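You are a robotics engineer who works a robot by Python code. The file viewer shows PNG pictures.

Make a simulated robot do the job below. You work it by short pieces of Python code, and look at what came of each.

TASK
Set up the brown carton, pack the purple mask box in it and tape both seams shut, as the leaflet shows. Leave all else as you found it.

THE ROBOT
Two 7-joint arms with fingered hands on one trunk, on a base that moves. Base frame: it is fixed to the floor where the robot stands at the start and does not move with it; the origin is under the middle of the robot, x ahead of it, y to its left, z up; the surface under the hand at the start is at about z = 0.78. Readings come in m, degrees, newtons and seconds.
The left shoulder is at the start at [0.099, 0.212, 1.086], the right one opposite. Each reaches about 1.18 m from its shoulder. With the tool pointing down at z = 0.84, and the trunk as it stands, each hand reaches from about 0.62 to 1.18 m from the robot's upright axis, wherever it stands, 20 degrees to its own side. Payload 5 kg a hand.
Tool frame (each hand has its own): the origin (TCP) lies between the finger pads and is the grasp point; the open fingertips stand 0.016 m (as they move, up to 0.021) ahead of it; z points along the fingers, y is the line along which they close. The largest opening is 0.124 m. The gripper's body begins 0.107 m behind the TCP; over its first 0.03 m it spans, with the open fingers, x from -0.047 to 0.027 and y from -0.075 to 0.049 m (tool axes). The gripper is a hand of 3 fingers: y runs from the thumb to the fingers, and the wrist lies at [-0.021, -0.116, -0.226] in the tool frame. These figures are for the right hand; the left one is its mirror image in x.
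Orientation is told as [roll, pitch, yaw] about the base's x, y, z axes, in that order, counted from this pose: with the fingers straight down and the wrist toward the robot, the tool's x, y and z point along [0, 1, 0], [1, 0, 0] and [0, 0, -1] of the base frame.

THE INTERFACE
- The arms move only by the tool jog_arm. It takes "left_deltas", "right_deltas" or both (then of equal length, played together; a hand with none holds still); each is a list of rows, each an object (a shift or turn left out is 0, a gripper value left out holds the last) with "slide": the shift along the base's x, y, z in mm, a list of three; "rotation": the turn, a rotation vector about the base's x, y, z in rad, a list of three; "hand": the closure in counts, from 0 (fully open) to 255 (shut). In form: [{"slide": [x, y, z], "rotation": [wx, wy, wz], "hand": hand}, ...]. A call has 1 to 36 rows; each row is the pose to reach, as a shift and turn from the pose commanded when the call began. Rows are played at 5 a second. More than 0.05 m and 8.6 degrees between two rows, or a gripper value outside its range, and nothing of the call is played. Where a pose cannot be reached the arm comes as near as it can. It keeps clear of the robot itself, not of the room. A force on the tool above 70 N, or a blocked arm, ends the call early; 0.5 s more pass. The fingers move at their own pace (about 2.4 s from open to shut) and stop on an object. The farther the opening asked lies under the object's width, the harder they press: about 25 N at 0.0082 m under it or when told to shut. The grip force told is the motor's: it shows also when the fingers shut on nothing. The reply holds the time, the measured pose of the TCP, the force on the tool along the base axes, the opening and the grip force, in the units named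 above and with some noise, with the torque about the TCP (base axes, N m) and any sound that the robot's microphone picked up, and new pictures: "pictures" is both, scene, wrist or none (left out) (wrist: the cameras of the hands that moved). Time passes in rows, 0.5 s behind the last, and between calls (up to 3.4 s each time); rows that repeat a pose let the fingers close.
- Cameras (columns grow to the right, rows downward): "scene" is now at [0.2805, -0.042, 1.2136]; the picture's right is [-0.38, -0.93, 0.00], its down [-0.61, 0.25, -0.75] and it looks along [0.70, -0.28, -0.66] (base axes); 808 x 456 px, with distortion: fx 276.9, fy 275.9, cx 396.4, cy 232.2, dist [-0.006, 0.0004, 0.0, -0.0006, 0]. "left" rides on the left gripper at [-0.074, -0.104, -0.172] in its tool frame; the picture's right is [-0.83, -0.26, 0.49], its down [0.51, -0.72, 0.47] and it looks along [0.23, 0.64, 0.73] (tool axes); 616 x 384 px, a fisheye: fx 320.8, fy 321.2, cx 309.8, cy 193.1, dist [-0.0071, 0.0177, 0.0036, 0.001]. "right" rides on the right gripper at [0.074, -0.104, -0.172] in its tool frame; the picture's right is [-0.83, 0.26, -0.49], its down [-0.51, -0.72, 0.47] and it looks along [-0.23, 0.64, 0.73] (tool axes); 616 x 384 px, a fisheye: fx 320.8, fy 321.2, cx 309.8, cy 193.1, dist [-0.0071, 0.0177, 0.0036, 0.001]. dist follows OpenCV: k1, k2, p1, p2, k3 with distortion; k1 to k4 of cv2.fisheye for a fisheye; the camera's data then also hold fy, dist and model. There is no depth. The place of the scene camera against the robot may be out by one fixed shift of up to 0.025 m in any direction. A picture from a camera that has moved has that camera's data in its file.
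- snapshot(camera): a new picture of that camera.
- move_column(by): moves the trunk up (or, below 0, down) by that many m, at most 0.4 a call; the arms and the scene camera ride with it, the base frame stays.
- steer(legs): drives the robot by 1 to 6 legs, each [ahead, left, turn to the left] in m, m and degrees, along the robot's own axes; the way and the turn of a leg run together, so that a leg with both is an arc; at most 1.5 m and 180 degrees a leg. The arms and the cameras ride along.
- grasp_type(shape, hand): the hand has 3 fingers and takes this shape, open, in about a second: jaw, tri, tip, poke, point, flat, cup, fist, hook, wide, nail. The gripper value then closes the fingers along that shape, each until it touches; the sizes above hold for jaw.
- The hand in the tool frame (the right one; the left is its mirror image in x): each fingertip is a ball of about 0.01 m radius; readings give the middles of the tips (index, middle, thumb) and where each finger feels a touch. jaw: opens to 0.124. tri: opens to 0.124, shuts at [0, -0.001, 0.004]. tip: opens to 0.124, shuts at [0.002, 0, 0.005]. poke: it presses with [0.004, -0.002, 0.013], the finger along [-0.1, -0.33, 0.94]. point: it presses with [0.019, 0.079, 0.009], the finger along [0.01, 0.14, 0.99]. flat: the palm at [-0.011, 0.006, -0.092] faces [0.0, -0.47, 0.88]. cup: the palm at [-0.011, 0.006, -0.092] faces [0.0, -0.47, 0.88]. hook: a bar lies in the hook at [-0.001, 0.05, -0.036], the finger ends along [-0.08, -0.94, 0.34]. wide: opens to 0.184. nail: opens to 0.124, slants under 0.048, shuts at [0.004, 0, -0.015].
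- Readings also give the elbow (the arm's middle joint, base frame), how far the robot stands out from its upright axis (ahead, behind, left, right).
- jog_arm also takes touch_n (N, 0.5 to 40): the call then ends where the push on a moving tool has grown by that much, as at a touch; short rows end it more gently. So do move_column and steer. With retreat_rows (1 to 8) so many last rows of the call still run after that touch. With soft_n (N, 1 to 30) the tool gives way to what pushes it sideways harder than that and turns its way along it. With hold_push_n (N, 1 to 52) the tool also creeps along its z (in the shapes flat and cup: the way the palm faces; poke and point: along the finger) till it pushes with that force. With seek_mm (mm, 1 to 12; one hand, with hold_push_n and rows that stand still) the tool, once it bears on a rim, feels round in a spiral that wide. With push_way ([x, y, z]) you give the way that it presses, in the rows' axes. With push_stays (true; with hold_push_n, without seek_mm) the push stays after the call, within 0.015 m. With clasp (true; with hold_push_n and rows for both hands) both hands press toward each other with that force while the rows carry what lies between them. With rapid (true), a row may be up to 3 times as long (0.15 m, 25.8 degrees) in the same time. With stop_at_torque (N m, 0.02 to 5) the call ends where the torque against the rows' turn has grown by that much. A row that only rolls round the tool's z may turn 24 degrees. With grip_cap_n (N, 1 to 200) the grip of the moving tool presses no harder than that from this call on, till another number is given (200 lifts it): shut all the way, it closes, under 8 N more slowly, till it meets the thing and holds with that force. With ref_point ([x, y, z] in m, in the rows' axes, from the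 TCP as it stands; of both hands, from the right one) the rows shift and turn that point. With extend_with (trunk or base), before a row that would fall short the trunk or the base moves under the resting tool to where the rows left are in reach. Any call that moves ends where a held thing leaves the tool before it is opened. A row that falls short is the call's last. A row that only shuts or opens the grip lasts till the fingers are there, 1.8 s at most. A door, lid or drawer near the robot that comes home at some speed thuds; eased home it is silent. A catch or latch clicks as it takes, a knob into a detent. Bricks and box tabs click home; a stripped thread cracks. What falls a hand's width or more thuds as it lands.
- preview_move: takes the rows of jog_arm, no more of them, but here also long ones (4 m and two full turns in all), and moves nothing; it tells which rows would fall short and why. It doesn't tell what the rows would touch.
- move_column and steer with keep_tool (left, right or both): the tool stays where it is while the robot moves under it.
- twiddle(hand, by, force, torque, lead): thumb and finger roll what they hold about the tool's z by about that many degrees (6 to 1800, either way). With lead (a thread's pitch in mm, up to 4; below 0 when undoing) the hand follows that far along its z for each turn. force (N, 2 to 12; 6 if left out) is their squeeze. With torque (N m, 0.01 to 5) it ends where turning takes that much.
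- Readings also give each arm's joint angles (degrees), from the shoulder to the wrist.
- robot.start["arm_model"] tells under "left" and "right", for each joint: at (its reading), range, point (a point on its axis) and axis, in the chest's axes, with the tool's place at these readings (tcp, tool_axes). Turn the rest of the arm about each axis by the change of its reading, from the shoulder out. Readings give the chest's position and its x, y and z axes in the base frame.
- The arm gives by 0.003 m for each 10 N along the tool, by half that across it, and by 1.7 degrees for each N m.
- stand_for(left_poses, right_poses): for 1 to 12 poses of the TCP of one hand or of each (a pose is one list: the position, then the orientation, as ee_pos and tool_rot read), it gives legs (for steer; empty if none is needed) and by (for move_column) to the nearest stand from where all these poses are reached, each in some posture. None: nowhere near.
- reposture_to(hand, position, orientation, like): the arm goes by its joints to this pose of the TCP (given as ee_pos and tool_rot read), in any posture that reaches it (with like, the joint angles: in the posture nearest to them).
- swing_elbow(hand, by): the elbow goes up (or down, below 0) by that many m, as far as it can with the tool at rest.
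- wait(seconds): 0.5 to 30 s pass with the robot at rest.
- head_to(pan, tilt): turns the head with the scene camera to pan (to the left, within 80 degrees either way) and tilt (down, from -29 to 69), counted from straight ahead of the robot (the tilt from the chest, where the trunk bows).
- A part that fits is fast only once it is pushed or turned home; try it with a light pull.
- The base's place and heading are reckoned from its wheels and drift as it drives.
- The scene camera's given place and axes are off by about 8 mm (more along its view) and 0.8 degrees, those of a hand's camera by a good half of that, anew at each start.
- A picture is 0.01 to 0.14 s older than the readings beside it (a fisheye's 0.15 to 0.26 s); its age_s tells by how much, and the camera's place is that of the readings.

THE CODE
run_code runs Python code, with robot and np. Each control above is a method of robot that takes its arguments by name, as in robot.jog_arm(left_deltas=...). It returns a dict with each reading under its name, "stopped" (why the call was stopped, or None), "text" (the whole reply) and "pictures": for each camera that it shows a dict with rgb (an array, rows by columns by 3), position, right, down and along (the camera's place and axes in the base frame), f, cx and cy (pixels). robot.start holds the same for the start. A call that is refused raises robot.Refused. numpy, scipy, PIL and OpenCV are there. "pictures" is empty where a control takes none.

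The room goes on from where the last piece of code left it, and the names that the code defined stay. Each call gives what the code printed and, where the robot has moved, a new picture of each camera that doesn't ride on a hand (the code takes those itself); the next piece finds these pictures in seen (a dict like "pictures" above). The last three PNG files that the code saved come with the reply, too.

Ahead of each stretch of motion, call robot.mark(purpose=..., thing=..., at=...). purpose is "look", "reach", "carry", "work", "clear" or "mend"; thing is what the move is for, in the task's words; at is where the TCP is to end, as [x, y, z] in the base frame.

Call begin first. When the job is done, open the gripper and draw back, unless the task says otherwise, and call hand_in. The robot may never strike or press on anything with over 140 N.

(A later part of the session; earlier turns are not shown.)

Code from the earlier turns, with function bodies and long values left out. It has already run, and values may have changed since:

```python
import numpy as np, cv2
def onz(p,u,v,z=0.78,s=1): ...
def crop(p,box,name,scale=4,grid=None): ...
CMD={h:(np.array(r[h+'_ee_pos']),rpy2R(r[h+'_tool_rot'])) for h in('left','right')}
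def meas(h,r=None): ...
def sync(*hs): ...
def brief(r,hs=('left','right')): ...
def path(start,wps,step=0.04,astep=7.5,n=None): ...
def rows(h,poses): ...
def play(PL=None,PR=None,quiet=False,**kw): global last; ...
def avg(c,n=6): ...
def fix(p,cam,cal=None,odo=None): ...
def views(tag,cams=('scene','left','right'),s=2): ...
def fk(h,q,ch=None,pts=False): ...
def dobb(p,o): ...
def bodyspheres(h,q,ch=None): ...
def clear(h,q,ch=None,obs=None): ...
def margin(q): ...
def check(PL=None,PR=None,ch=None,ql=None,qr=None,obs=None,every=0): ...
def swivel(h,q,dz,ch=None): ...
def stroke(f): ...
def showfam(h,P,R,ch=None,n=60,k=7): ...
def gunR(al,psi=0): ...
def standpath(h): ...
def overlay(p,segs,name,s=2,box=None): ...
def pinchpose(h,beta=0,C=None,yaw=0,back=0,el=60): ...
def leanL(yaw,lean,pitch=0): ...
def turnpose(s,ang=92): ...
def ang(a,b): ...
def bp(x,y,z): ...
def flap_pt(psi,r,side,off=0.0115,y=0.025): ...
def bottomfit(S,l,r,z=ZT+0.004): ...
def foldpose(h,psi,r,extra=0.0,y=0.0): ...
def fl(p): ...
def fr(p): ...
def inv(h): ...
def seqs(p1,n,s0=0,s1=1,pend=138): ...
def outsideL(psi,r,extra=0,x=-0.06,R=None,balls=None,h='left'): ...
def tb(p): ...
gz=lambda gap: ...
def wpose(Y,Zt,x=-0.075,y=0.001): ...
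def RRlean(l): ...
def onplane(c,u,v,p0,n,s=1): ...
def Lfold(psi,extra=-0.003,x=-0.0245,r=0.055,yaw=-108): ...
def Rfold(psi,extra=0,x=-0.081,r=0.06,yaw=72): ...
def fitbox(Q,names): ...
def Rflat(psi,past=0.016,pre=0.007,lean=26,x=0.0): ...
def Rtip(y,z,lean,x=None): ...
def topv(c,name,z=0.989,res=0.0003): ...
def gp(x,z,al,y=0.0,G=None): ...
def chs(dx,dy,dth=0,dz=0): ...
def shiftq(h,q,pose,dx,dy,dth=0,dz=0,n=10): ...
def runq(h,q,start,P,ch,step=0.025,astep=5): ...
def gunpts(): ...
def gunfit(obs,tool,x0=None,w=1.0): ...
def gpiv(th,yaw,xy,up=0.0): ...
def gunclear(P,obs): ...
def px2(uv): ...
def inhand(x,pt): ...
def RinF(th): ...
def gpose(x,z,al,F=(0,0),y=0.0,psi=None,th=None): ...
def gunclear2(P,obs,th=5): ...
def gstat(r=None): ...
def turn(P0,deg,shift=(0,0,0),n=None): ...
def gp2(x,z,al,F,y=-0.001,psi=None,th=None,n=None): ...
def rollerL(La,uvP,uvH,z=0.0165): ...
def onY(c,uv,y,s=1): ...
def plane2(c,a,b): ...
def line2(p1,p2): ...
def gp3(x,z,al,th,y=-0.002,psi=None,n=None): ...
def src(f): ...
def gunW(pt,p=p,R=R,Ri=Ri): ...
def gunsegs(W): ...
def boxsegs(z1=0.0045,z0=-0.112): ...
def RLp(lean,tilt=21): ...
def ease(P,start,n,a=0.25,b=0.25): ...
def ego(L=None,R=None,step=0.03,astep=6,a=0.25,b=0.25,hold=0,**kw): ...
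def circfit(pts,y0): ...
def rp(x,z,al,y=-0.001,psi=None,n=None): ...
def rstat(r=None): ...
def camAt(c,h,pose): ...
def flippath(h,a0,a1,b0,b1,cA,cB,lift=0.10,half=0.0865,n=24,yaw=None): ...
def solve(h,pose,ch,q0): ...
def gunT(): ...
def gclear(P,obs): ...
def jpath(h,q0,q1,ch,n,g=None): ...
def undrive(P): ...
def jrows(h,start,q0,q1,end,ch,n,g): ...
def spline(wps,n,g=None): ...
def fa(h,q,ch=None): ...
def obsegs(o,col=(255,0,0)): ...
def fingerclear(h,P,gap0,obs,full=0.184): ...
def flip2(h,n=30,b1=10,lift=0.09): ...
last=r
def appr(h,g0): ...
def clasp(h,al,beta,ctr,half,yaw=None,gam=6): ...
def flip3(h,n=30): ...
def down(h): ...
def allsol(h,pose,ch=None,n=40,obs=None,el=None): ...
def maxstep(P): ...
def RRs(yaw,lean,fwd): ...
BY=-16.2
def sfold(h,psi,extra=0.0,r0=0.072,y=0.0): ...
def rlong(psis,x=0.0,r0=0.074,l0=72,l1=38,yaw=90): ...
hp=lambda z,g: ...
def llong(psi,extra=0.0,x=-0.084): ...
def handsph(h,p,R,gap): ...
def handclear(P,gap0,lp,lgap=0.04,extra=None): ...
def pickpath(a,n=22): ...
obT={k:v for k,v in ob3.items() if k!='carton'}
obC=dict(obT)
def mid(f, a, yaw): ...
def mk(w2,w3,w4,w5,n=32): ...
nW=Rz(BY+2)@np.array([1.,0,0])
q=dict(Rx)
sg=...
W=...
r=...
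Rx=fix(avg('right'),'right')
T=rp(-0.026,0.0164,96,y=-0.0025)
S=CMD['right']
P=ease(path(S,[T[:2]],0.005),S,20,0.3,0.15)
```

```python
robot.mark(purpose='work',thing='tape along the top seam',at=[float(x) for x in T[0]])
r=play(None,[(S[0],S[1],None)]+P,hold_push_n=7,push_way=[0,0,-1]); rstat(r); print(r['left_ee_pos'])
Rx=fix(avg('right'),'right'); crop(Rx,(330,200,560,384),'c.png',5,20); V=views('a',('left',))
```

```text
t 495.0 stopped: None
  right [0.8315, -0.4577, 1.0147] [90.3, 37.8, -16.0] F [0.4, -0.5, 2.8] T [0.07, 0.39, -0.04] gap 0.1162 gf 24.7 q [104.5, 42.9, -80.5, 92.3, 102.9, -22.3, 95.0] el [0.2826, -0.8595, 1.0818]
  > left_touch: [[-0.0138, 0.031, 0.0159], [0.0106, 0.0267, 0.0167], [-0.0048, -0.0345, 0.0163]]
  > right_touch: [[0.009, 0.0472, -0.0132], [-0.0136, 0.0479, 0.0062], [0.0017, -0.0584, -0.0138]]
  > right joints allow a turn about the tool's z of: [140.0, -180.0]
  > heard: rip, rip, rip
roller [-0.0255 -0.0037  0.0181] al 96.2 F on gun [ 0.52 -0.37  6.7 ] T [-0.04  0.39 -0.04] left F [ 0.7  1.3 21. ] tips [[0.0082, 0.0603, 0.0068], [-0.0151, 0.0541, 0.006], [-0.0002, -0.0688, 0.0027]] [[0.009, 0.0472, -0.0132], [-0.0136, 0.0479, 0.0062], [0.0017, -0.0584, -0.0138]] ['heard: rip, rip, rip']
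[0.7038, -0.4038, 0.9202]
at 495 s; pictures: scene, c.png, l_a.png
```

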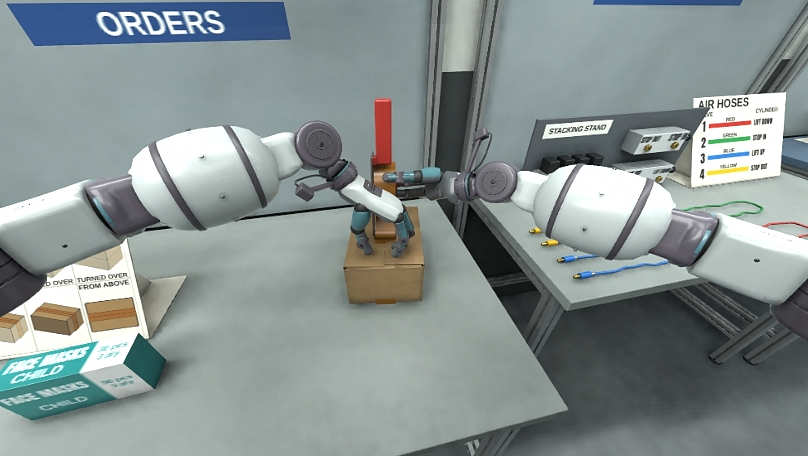

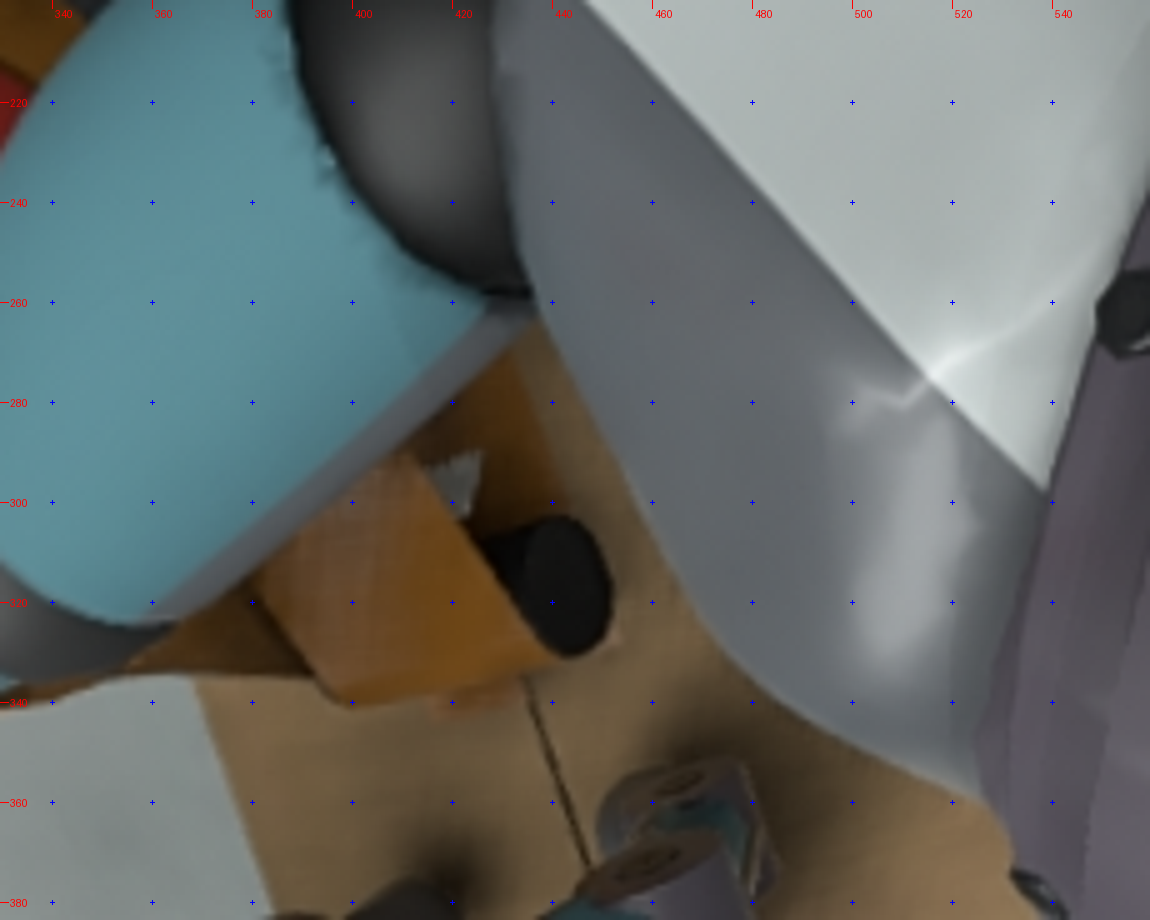

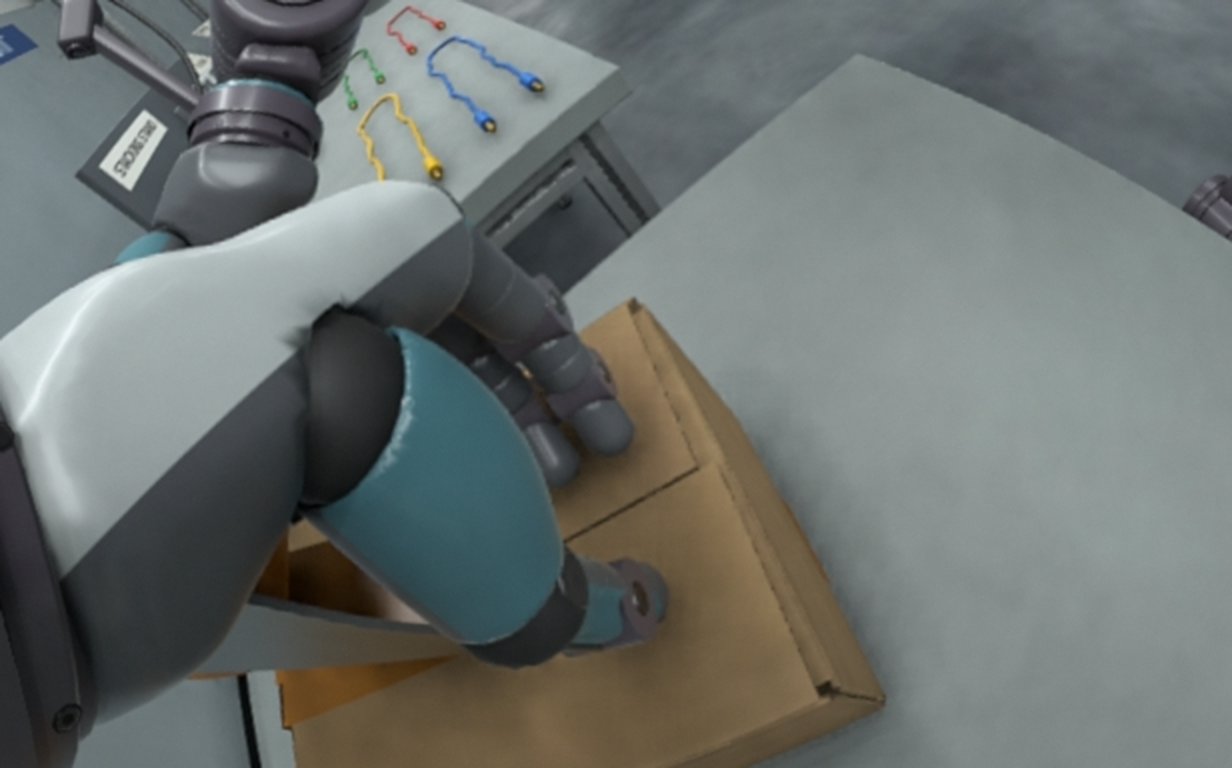

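```python
SL=CMD['left']; print(tb(SL[0]))
RLs=SL[1]
OUT=(bp(-0.035,0.135,0.062),RLs)
PL=ease(spline([SL,(bp(-0.085,0.012,0.042),RLs),(bp(-0.082,0.075,0.06),RLs),OUT],40),SL,9,0.3,0.3)
PL=[(a,b,198) for a,b,_ in PL]
def hc2(Pl,Pr,lgap=0.04):
    out=[]
    for i,(a,b) in enumerate(zip(Pl,Pr)):
        A,ra=handsph('left',a[0],a[1],lgap); B,rb=handsph('right',b[0],b[1],0.117); G=gunT(); B=np.r_[B,b[0]+G@b[1].T]; rb=np.r_[rb,np.zeros(len(G))]
        D=np.linalg.norm(A[:,None]-B[None],axis=2)-ra[:,None]-rb[None]; out.append(round(float(D.min()),3))
    return out
print([tb(x[0]).round(3) for x in PL]); print(hc2(PL,[meas('right')]*len(PL))); o=check(PL=PL,obs=obT); qlo=o['left'][-1]
run=path(CMD['right'],[rp(-0.112,0.018,80,y=-0.003)[:2]],0.008); print(hc2([OUT]*len(run),run)); o=check(PR=run,ql=qlo,obs=obC); qro=o['right'][-1]
# near wall
for z,al in[(-0.005,36),(-0.055,36),(-0.075,36),(-0.09,36),(-0.10,36),(-0.10,40),(-0.10,55)]:
    pp=rp(-0.133,z,al,psi=BY+2); q,e=runq('right',qro,run[-1][:2],[rp(-0.133,0.0,36)[:2],pp[:2]],None)
    print(z,al,q[-1].round(0),round(e,4),clear('right',q[-1],None,obC),fingerclear('right',[(pp[0],pp[1],None)],0.117,obC),gclear([pp],obT))
```

```text
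[-0.084   0.0068  0.0115]
[array([-0.084,  0.007,  0.018]), array([-0.085,  0.009,  0.034]), array([-0.086,  0.022,  0.051]), array([-0.086,  0.049,  0.059]), array([-0.081,  0.079,  0.06 ]), array([-0.068,  0.103,  0.061]), array([-0.051,  0.121,  0.061]), array([-0.039,  0.131,  0.062]), array([-0.035,  0.135,  0.062])]
[0.025, 0.027, 0.039, 0.037, 0.041, 0.042, 0.042, 0.046, 0.048]
left n 9 err 0.0000@2 clear 0.135 f21-leaf@8 margin (40, 6) @ 8 qend [113.  45. -77.  85. 112. -75. -55.] elbow [0.55 0.14 1.14]
mutual 0.105 palm2 palm1
[0.046, 0.045, 0.045, 0.046, 0.045, 0.045, 0.045, 0.046, 0.047, 0.048, 0.047, 0.046, 0.045, 0.044, 0.044]
right n 15 err 0.0000@5 clear 0.069 palm2-carton@0 margin (31, 4) @ 14 qend [ 95.  51. -74. 113.  53. -16. 128.] elbow [ 0.21 -0.89  1.05]
mutual 0.169 palm2 palm2
-0.005 36 [ 58.  46. -46. 121.   8.   3. 116.] 0.0 (np.float64(0.05684042380697983), 'f18', 'table') (np.float64(0.10510722330772047), 'carton', 0) (np.float64(0.10397753828912304), 'table', 0)
-0.055 36 [ 54.  44. -45. 117.   6.   8. 114.] 0.0 (np.float64(0.018572795966788153), 'f18', 'table') (np.float64(0.05510722330772054), 'carton', 0) (np.float64(0.053977538289123224), 'table', 0)
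-0.075 36 [ 52.  44. -45. 115.   5.  10. 113.] 0.0 (np.float64(0.004032213994163383), 'f18', 'table') (np.float64(0.035107223307720536), 'carton', 0) (np.float64(0.03397753828912321), 'table', 0)
-0.09 36 [ 51.  43. -45. 114.   5.  11. 113.] 0.0 (np.float64(-0.007802961612464826), 'f15', 'table') (np.float64(0.02010722330772052), 'carton', 0) (np.float64(0.01897753828912309), 'table', 0)
-0.1 36 [ 51.  43. -45. 113.   4.  12. 112.] 0.0 (np.float64(-0.015801607438376518), 'f15', 'table') (np.float64(0.01010722330772051), 'carton', 0) (np.float64(0.00897753828912308), 'table', 0)
-0.1 40 [ 53.  44. -47. 113.   6.   9. 115.] 0.0 (np.float64(-0.0048846580547639296), 'f15', 'table') (np.float64(0.008372446477152958), 'carton', 0) (np.float64(0.008789755110670275), 'table', 0)
-0.1 55 [ 63.  47. -56. 114.  16.   0. 124.] 0.0 (np.float64(0.0016464304123672974), 'palm2', 'carton') (np.float64(-0.00349079074642367), 'carton', 0) (np.float64(0.008027638179377808), 'table', 0)
at 495 s; pictures: none, as the robot has not moved
```

```python
Sx=fix(avg('scene'),'scene')
for u,v in [(567,410),(500,426),(400,450),(500,300)]: print(onz(Sx,u,v,0.78).round(3))
q0=np.array(last['right_joint angles'])
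def cor(): return [rp(x,z,al,y=-0.002,psi=BY+2*k/6)[:2] for k,(x,z,al) in enumerate([(-0.114,0.0195,76),(-0.121,0.0205,68),(-0.129,0.0175,59),(-0.135,0.011,50),(-0.137,0.004,42),(-0.137,-0.002,37),(-0.136,-0.005,35)])]
for dz in(0,0.08,0.14,0.2):
  for when in(0,1):
    q=swivel('right',q0,dz) if when==0 else q0
    qa,e1=runq('right',q,CMD['right'],[x[:2] for x in run],None); qb,e2=runq('right',qa[-1],run[-1][:2],cor(),None)
    q=qb[-1] if when==0 else swivel('right',qb[-1],dz)
    qc,e3=runq('right',q,cor()[-1],[rp(-0.133,-0.052,35,psi=BY+2)[:2]],None)
    qd,e4=runq('right',qc[-1],rp(-0.133,-0.052,35,psi=BY+2)[:2],[rp(-0.137,-0.052,55,psi=BY+2)[:2],rp(-0.133,-0.066,31,psi=BY+2)[:2],rp(-0.133,-0.095,31,psi=BY+2)[:2]],None)
    A=np.r_[qa,qb,qc,qd]
    print(dz,when,'err %.4f'%max(e1,e2,e3,e4),'q start',qa[0].round(0),'corner',q.round(0),'low',qd[-1].round(0),'el',fk('right',qd[-1],None,True)[2][3].round(2),'%.3f %s %s'%clear('right',qc[-1],None,obT),'| %.3f %s %s'%clear('right',qd[-1],None,obT),min(margin(x) for x in A))
```

```text
[ 0.349 -0.648  0.78 ]
[ 0.36  -0.521  0.78 ]
[ 0.375 -0.349  0.78 ]
[ 0.595 -0.67   0.78 ]
0 0 err 0.0000 q start [105.  44. -81.  94. 101. -21.  97.] corner [ 57.  46. -45. 121.   8.   4. 115.] low [ 49.  42. -44. 113.   2.  15. 109.] el [ 0.07 -0.8   0.83] 0.018 f18 table | -0.025 f15 table (22, 4)
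0 1 err 0.0000 q start [105.  44. -81.  94. 101. -21.  97.] corner [ 57.  46. -45. 121.   8.   4. 115.] low [ 49.  42. -44. 113.   2.  15. 109.] el [ 0.07 -0.8   0.83] 0.018 f18 table | -0.025 f15 table (22, 4)
0.08 0 err 0.0000 q start [ 120.   43. -102.   94.  128.  -10.   79.] corner [ 124.   49. -128.  121.   98.   49.   48.] low [ 115.   45. -130.  113.   89.   58.   48.] el [ 0.27 -0.87  1.13] 0.061 wr1 table | 0.008 wr1 table (17, 3)
0.08 1 err 0.0000 q start [105.  44. -81.  94. 101. -21.  97.] corner [ 72.  53. -64. 121.  78.  14.  51.] low [ 35.  22. -19. 113. 115. -30. -15.] el [ 0.03 -0.65  0.74] 0.057 f15 table | -0.053 f15 table (22, 4)
0.14 0 err 0.0000 q start [ 126.   42. -112.   94.  162.   -7.   49.] corner [ 91.  56. -88. 121.  88.  26.  46.] low [ 84.  52. -90. 113.  71.  34.  53.] el [ 0.17 -0.89  0.99] 0.061 wr1 table | 0.010 wr1 table (2, 5)
0.14 1 err 0.0000 q start [105.  44. -81.  94. 101. -21.  97.] corner [ 86.  56. -82. 121.  86.  23.  47.] low [ 79.  52. -84. 113.  67.  31.  56.] el [ 0.15 -0.88  0.97] 0.062 wr1 table | 0.011 wr1 table (22, 4)
0.2 0 err 0.0000 q start [ 126.   42. -112.   94.  162.   -7.   49.] corner [ 91.  56. -88. 121.  88.  26.  46.] low [ 84.  52. -90. 113.  71.  34.  53.] el [ 0.17 -0.89  0.99] 0.061 wr1 table | 0.010 wr1 table (2, 5)
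0.2 1 err 0.0000 q start [105.  44. -81.  94. 101. -21.  97.] corner [ 101.   56. -100.  121.   91.   32.   46.] low [  94.   52. -103.  113.   78.   41.   50.] el [ 0.19 -0.89  1.03] 0.061 wr1 table | 0.009 wr1 table (22, 4)
at 495 s; pictures: none, as the robot has not moved
```

```python
robot.mark(purpose='clear',thing='top flaps, out of the way of the tape gun',at=[float(x) for x in OUT[0]])
r=play(PL,None); rstat(r)
if not r['stopped'] and abs(tb(meas('left')[0])[1]-0.135)<0.01:
    sync('right'); S=CMD['right']; T=rp(-0.111,0.018,82,y=-0.003); P=ease(path(S,[T[:2]],0.005),S,14,0.25,0.15)
    robot.mark(purpose='work',thing='tape along the top seam',at=[float(x) for x in T[0]])
    r=play(None,P,hold_push_n=7,push_way=[0,0,-1]); rstat(r)
V=views('a',('left',)); Sx=fix(avg('scene'),'scene'); overlay(Sx,boxsegs(),'s.png',5,(300,100,500,320))
```

```text
t 497.4 stopped: None
  left [0.7873, -0.2925, 0.9608] [0.0, 1.2, -106.3] F [0.5, -0.3, -0.2] T [0.0, 0.0, 0.03] gap 0.0425 gf 0.1 q [113.3, 45.3, -77.5, 85.4, 112.5, -74.4, -54.2] el [0.5578, 0.1419, 1.1395]
  > right_touch: [[0.0086, 0.0468, -0.0126], [-0.0136, 0.0479, 0.0056], [0.0024, -0.0579, -0.0137]]
  > left joints allow a turn about the tool's z of: [120.0, -210.0]
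roller [-0.0261 -0.0029  0.0152] al 96.4 F on gun [ 0.47 -0.18  7.8 ] T [-0.09  0.49  0.02] left F [ 0.6 -0.1 -0.2] tips [[0.0082, 0.0603, 0.0068], [-0.0151, 0.0541, 0.006], [-0.0002, -0.0688, 0.0027]] [[0.0086, 0.0468, -0.0126], [-0.0136, 0.0479, 0.0056], [0.0024, -0.0579, -0.0137]] []
t 500.7 stopped: None
  right [0.7253, -0.426, 1.0308] [90.0, 23.6, -16.4] F [0.8, -0.2, 6.1] T [0.06, 0.35, -0.01] gap 0.1161 gf 24.9 q [94.6, 50.9, -73.0, 112.9, 56.7, -17.2, 126.4] el [0.208, -0.891, 1.046]
  > right_touch: [[0.0083, 0.0467, -0.0126], [-0.0119, 0.0482, 0.0063], [0.0012, -0.0578, -0.0142]]
  > right joints allow a turn about the tool's z of: [150.0, -360.0]
  > heard: rip, rip
roller [-0.1096 -0.0031  0.0181] al 82.0 F on gun [ 0.82  0.03 10.  ] T [-0.04  0.35 -0.01] left F [ 0.1  0.5 -0.3] tips [[0.0081, 0.0609, 0.0073], [-0.015, 0.0553, 0.006], [-0.0002, -0.0678, 0.0026]] [[0.0083, 0.0467, -0.0126], [-0.0119, 0.0482, 0.0063], [0.0012, -0.0578, -0.0142]] ['heard: rip, rip']
at 501 s; pictures: scene, l_a.png, s.png
```

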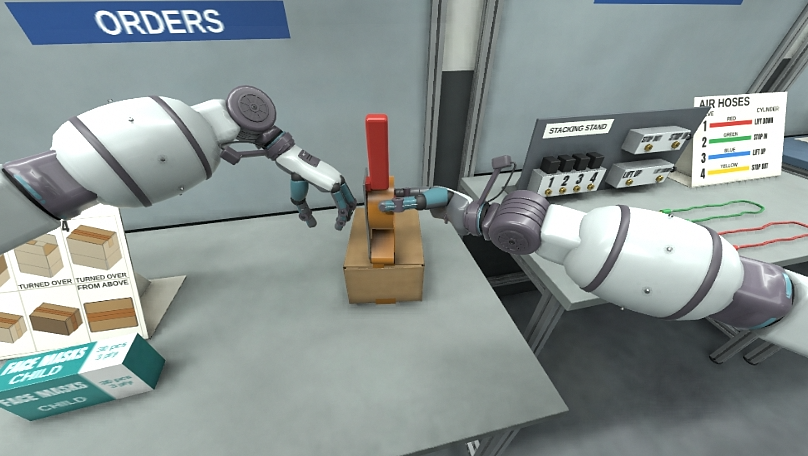

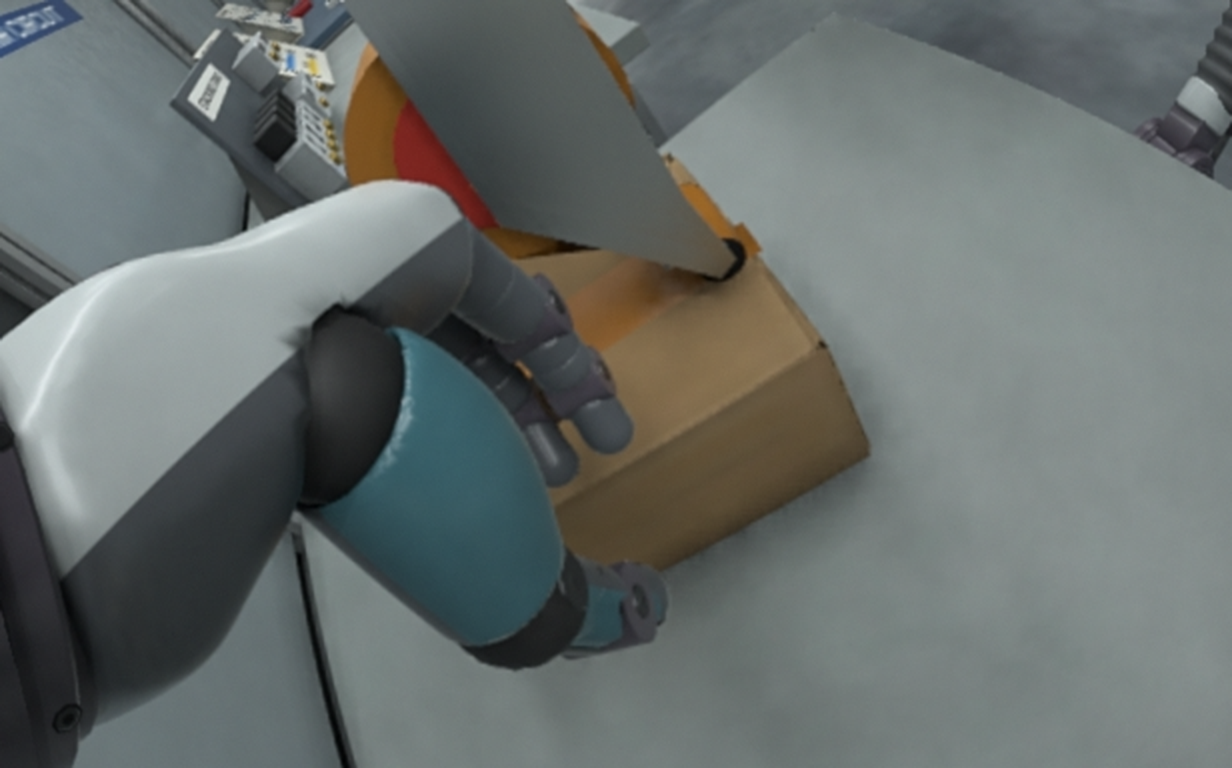

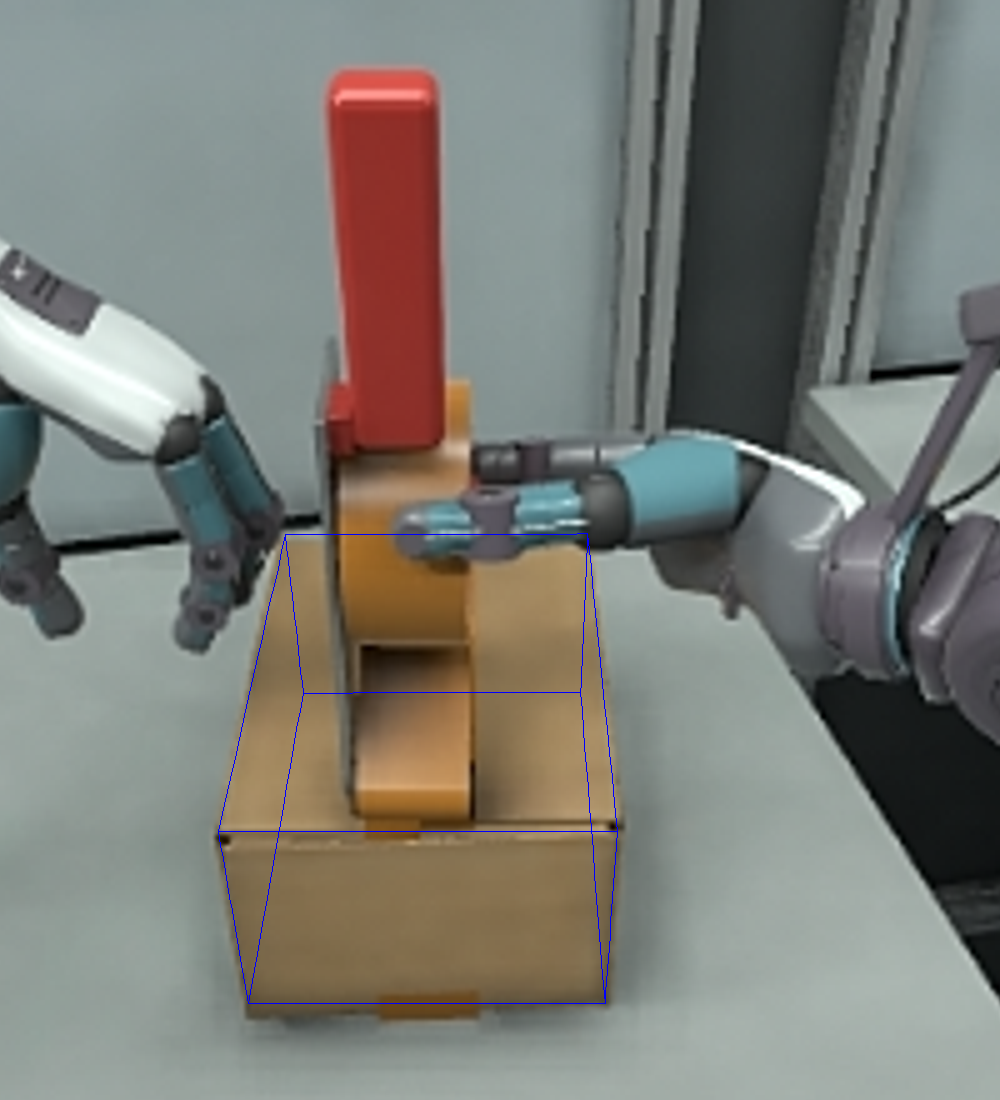

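```python
SL=CMD['left']; SR=CMD['right']
HL2=(bp(0.06,0.003,0.0115),RLs)
Wl=[SL,(bp(0.02,0.115,0.066),RLs),(bp(0.055,0.055,0.064),RLs),(bp(0.06,0.010,0.046),RLs),(bp(0.06,0.003,0.028),RLs)]
PL=ease(spline(Wl,60),SL,12,0.25,0.35)+ease(path(Wl[-1],[HL2],0.002),Wl[-1],4,0,0.5)
PL=[(a,b,198) for a,b,_ in PL]
Wr=[SR]+[rp(x,z+0.003,al,y=-0.002,psi=BY+2*k/6)[:2] for k,(x,z,al) in enumerate([(-0.115,0.0185,76),(-0.122,0.0190,69),(-0.129,0.0160,61),(-0.1345,0.010,53),(-0.137,0.004,46),(-0.1375,-0.002,40),(-0.1375,-0.007,35)])]
PR=ease(path(SR,Wr[1:],0.01,2),SR,12,0.2,0.2); PR+=[PR[-1]]*4
print(maxstep([SL]+PL),maxstep([SR]+PR)); print(hc2(PL,PR)); o=check(PL=PL,PR=PR,obs=obT)
print([round(gclear([x],{'c':obC['carton']})[0],3) for x in PR])
print(robot.preview_move(left_deltas=rows('left',PL),right_deltas=rows('right',PR))['text'])
```

```text
(np.float64(0.0), np.float64(0.025)) (np.float64(5.2), np.float64(0.016))
[0.044, 0.04, 0.045, 0.06, 0.07, 0.082, 0.098, 0.104, 0.112, 0.122, 0.129, 0.131, 0.131, 0.131, 0.131, 0.13]
left n 16 err 0.0000@3 clear 0.135 f21-leaf@0 margin (38, 6) @ 4 qend [112.  25. -80.  64. 110. -72. -58.] elbow [ 0.6  -0.01  1.12]
right n 16 err 0.0000@10 clear 0.056 f18-table@11 margin (21, 4) @ 7 qend [ 56.  46. -45. 122.  10.   4. 113.] elbow [ 0.09 -0.84  0.88]
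mutual 0.166 palm2 palm2
[np.float64(0.002), np.float64(0.004), np.float64(0.005), np.float64(0.006), np.float64(0.004), np.float64(0.003), np.float64(0.001), np.float64(0.001), np.float64(0.0), np.float64(0.0), np.float64(0.0), np.float64(0.0), np.float64(0.0), np.float64(0.0), np.float64(0.0), np.float64(0.0)]
every row is in reach
left fingertips at the last pose, as now bent (base frame): [[0.824, -0.474, 0.904], [0.848, -0.48, 0.904], [0.85, -0.416, 0.907]]
right fingertips at the last pose, as now bent (base frame): [[0.653, -0.396, 1.04], [0.657, -0.398, 1.016], [0.541, -0.372, 0.978]]
at 501 s; pictures: scene
```

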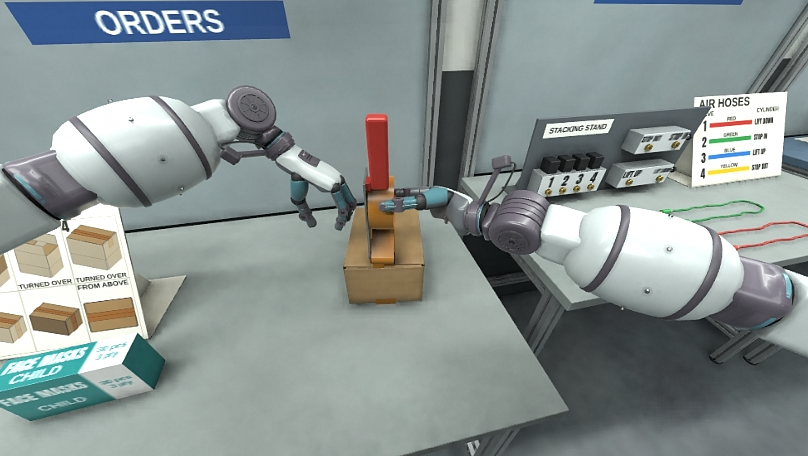

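```python
robot.mark(purpose='work',thing='tape over the near edge, left hand steadying the carton',at=[float(x) for x in PR[-1][0]])
r=play(PL,PR); rstat(r)
q=np.array(r['right_joint angles']); 
for dz in(0.1,0.14,0.18):
    qs=swivel('right',q,dz); qd,e=runq('right',qs,PR[-1][:2],[rp(-0.133,-0.052,35,psi=BY+2)[:2],rp(-0.137,-0.052,55,psi=BY+2)[:2],rp(-0.133,-0.066,35,psi=BY+2)[:2],rp(-0.133,-0.092,35,psi=BY+2)[:2]],None)
    print(dz,qs.round(0),qd[-1].round(0),e,sorted([(round(dobb(c,obT['table'])-rr,3),n) for n,(c,rr) in bodyspheres('right',qd[-1]).items()])[:4])
```

```text
t 504.3 stopped: None
  left [0.84, -0.4486, 0.9209] [0.0, 0.3, -106.2] F [1.1, -1.0, 20.4] T [-0.3, 0.35, 0.02] gap 0.0421 gf 0.0 q [112.1, 25.2, -78.1, 63.6, 109.6, -72.4, -57.5] el [0.599, -0.0176, 1.1248]
  right [0.6004, -0.3905, 1.0062] [89.8, -24.3, -14.1] F [-0.6, 0.4, -3.6] T [-0.09, -0.05, -0.02] gap 0.1154 gf 25.0 q [56.2, 46.2, -45.0, 121.0, 12.3, 4.6, 109.5] el [0.0941, -0.8355, 0.8809]
  > left_touch: [[-0.0127, 0.0298, 0.0152], -, [-0.005, -0.0362, 0.0155]]
  > right_touch: [[0.0086, 0.0469, -0.013], [-0.0135, 0.0477, 0.0044], [0.0029, -0.0584, -0.0133]]
  > left joints allow a turn about the tool's z of: [60.0, -230.0]
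  > right joints allow a turn about the tool's z of: [190.0, -360.0]
roller [-0.1373 -0.0026 -0.0068] al 34.1 F on gun [-0.69  0.22  0.3 ] T [-0.07 -0.07 -0.02] left F [ 1.3 -0.7 20.4] tips [[0.0075, 0.0612, 0.0073], [-0.0166, 0.0545, 0.0051], [0.0, -0.0703, 0.003]] [[0.0086, 0.0469, -0.013], [-0.0135, 0.0477, 0.0044], [0.0029, -0.0584, -0.0133]] []
0.1 [ 76.  54. -70. 121.  80.  18.  50.] [ 70.  51. -72. 114.  63.  22.  62.] 4.2992698651650143e-07 [(np.float64(0.025), 'wr1'), (np.float64(0.026), 'f15'), (np.float64(0.031), 'wr2'), (np.float64(0.035), 'f18')]
0.14 [ 86.  56. -82. 121.  85.  24.  47.] [ 80.  52. -83. 114.  71.  28.  56.] 5.849761841508298e-08 [(np.float64(0.023), 'wr1'), (np.float64(0.033), 'wr2'), (np.float64(0.04), 'f15'), (np.float64(0.045), 'f08')]
0.18 [ 96.  56. -94. 121.  88.  30.  46.] [ 91.  52. -97. 114.  79.  35.  52.] 9.782367016828161e-09 [(np.float64(0.022), 'wr1'), (np.float64(0.034), 'wr2'), (np.float64(0.053), 'f08'), (np.float64(0.055), 'f15')]
at 504 s; pictures: scene
```

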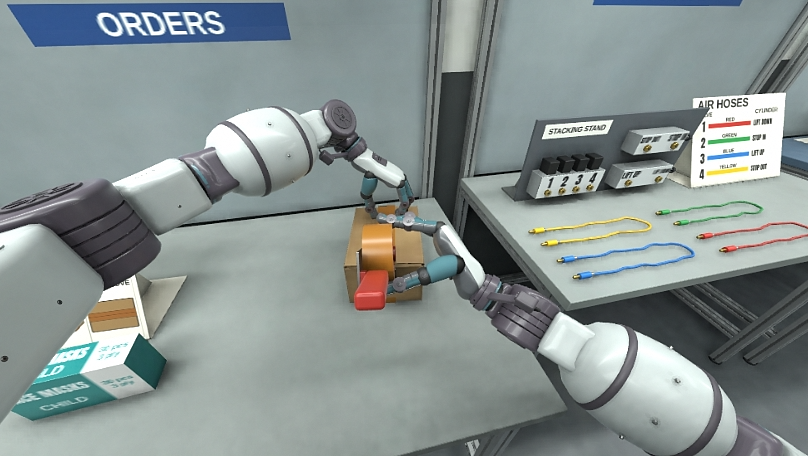

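```python
robot.mark(purpose='work',thing='tape down the near end wall: elbow up, clear of the table',at=[float(x) for x in PR[-1][0]])
r=robot.swing_elbow(hand='right',by=0.15); last=r; brief(r); rstat(r); print(r['chest position'])
```

```text
t 507.1 stopped: None
  left [0.8404, -0.4477, 0.9215] [-0.1, 0.6, -106.2] F [0.7, 2.3, 21.0] T [-0.26, 0.3, 0.06] gap 0.0396 gf 0.1 q [112.9, 25.3, -79.3, 63.6, 110.5, -72.1, -57.6] el [0.5998, -0.0166, 1.1278]
  right [0.6, -0.3905, 1.0065] [89.9, -24.4, -14.3] F [-0.1, -0.6, -4.2] T [-0.04, -0.05, 0.0] gap 0.1154 gf 24.6 q [88.7, 56.0, -85.3, 121.2, 86.1, 25.8, 46.6] el [0.1556, -0.8999, 1.0258]
  > left_touch: [[-0.0129, 0.0311, 0.0156], -, [-0.0046, -0.0347, 0.017]]
  > right_touch: [[0.009, 0.0474, -0.0122], [-0.0127, 0.0474, 0.0052], [0.0008, -0.0583, -0.0126]]
roller [-0.1375 -0.0027 -0.0064] al 34.0 F on gun [ 0.07 -0.6  -0.3 ] T [-0.02 -0.06  0.  ] left F [ 0.   2.4 21. ] tips [[0.0075, 0.0612, 0.0073], [-0.0166, 0.0545, 0.0051], [-0.0015, -0.0702, 0.0033]] [[0.009, 0.0474, -0.0122], [-0.0127, 0.0474, 0.0052], [0.0008, -0.0583, -0.0126]] []
[0.0499, -0.2651, 1.1951]
at 507 s; pictures: scene
```

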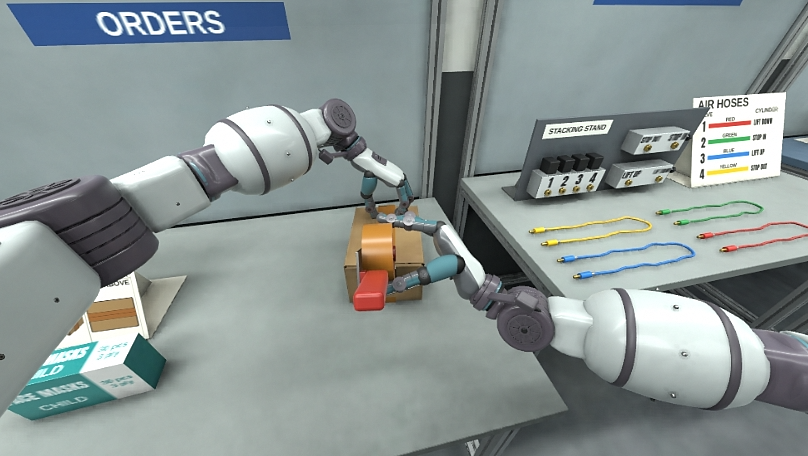

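```python
sync('right'); S=CMD['right']; A=(S[0]+nW*0.004,S[1],None); T=(A[0]+np.array([0,0,-0.044]),S[1])
P=[(S[0]+nW*0.002,S[1],None)]+[A]*6+ease(path(A[:2],[T],0.004),A[:2],11,0.15,0.15)
robot.mark(purpose='work',thing='tape down the near end wall',at=[float(x) for x in T[0]])
r=play(None,P,hold_push_n=7,push_way=[float(x) for x in nW]); rstat(r); print(r['left_ee_pos'])
V=views('a',('left','right')); Sx=fix(avg('scene'),'scene'); overlay(Sx,boxsegs(),'s.png',5,(300,150,500,340))
```

```text
t 511.2 stopped: None
  right [0.6103, -0.3921, 0.9644] [90.1, -23.0, -14.0] F [-7.3, 2.1, -3.1] T [0.15, 0.74, -0.01] gap 0.1156 gf 24.6 q [86.7, 54.1, -86.8, 116.7, 79.4, 27.5, 52.4] el [0.1626, -0.8955, 1.012]
  > left_touch: [[-0.0139, 0.0325, 0.0154], -, [-0.0056, -0.0354, 0.0159]]
  > right_touch: [[0.0076, 0.0463, -0.0119], [-0.0133, 0.0468, 0.0054], [0.0015, -0.0581, -0.0145]]
  > right joints allow a turn about the tool's z of: [200.0, -360.0]
  > heard: rip
roller [-0.1301 -0.0007 -0.0496] al 35.4 F on gun [-7.6  -0.02  0.8 ] T [-0.06  0.75 -0.01] left F [ 1.5  2.1 18.2] tips [[0.0072, 0.0609, 0.0077], [-0.0163, 0.0536, 0.006], [0.0005, -0.0707, 0.0034]] [[0.0076, 0.0463, -0.0119], [-0.0133, 0.0468, 0.0054], [0.0015, -0.0581, -0.0145]] ['heard: rip']
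[0.8401, -0.4477, 0.9201]
at 511 s; pictures: scene, l_a.png, r_a.png, s.png
```

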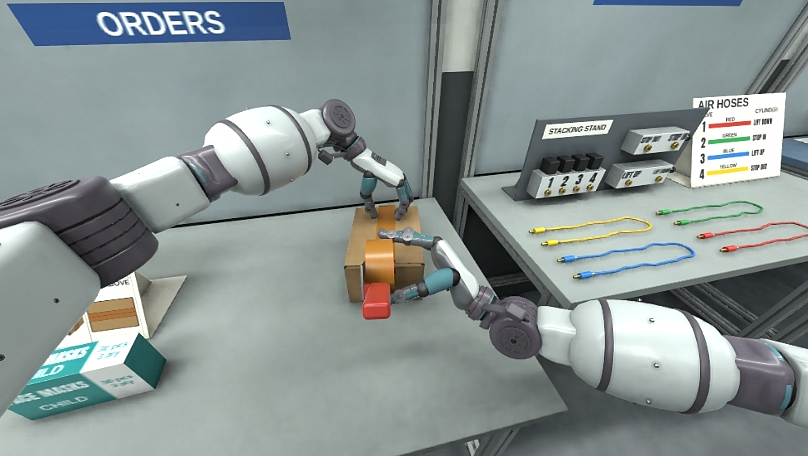

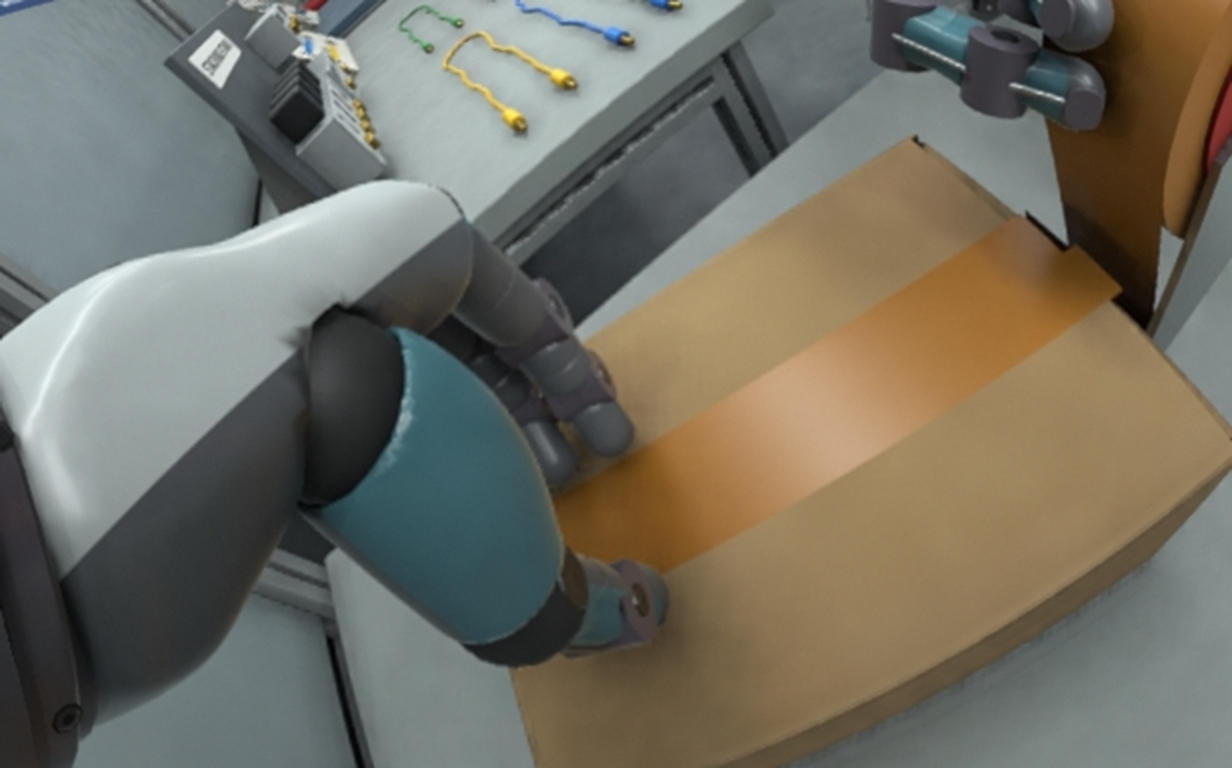

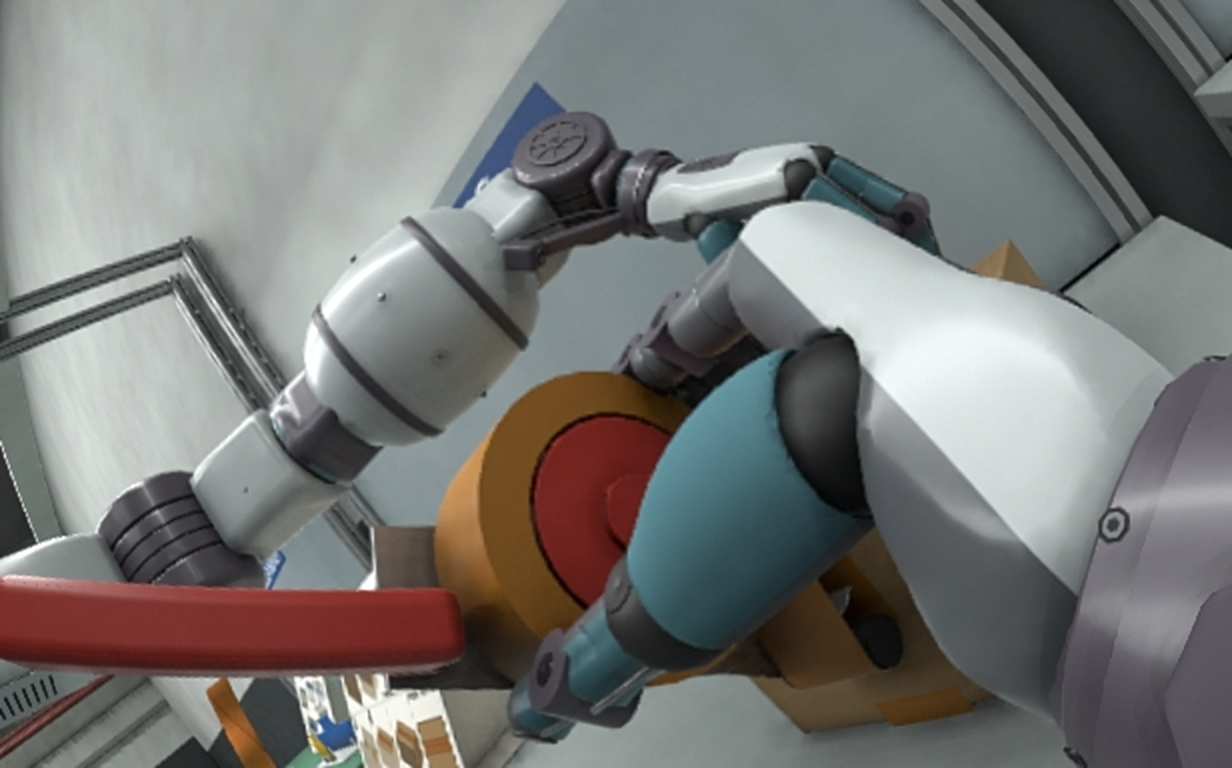

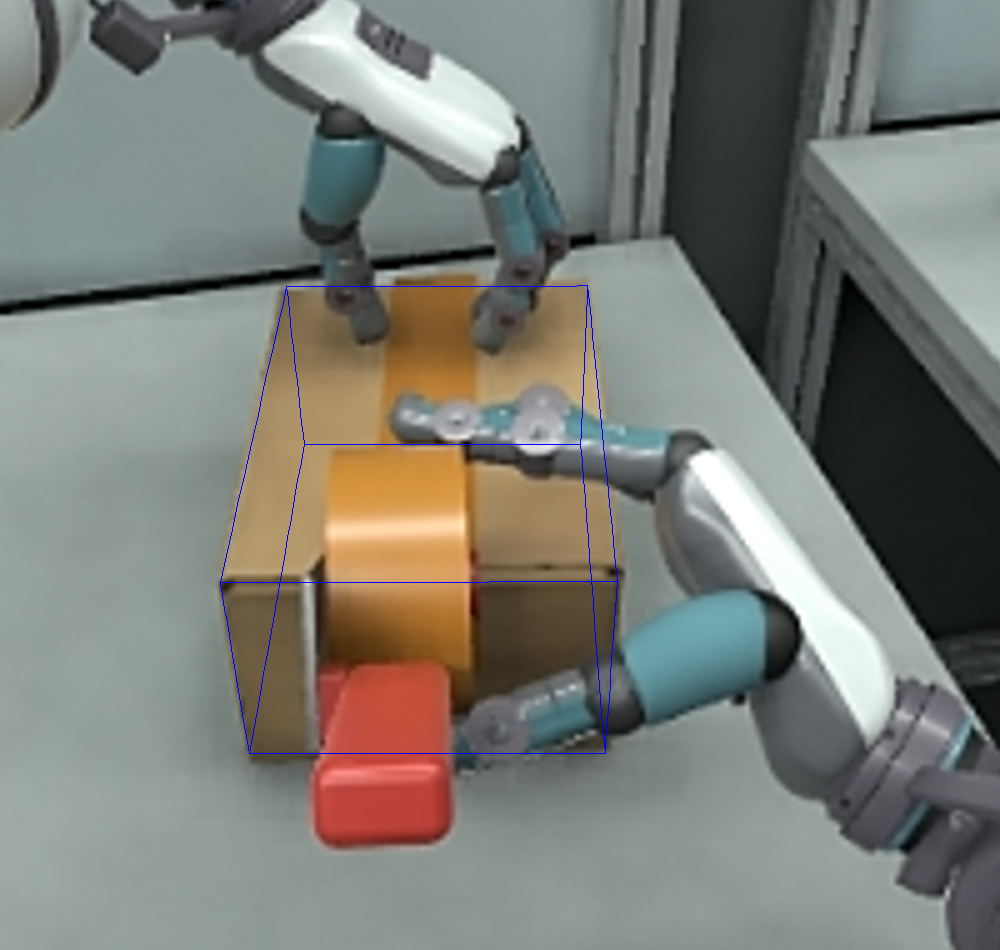

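```python
Rx=fix(avg('right',12),'right')
q=dict(Rx); q['rgb']=np.clip((Rx['rgb'].astype(float)/255)**0.7*255*1.25,0,255).astype(np.uint8)
crop(q,(370,250,510,375),'c.png',9,10)
sg=[(bp(-0.118,y,-0.117),bp(-0.118,y,0.0),(0,255,0)) for y in(-0.026,0.024)]+[(bp(-0.118,-0.04,z),bp(-0.118,0.03,z),(0,0,255)) for z in(0,-0.02,-0.04,-0.06,-0.08,-0.10,-0.117)]
overlay(q,sg,'o.png',9,(370,250,510,375)); print(tb(Rx['position']))
```

```text
[-0.2972 -0.1961  0.0896]
at 511 s; pictures: c.png, o.png
```

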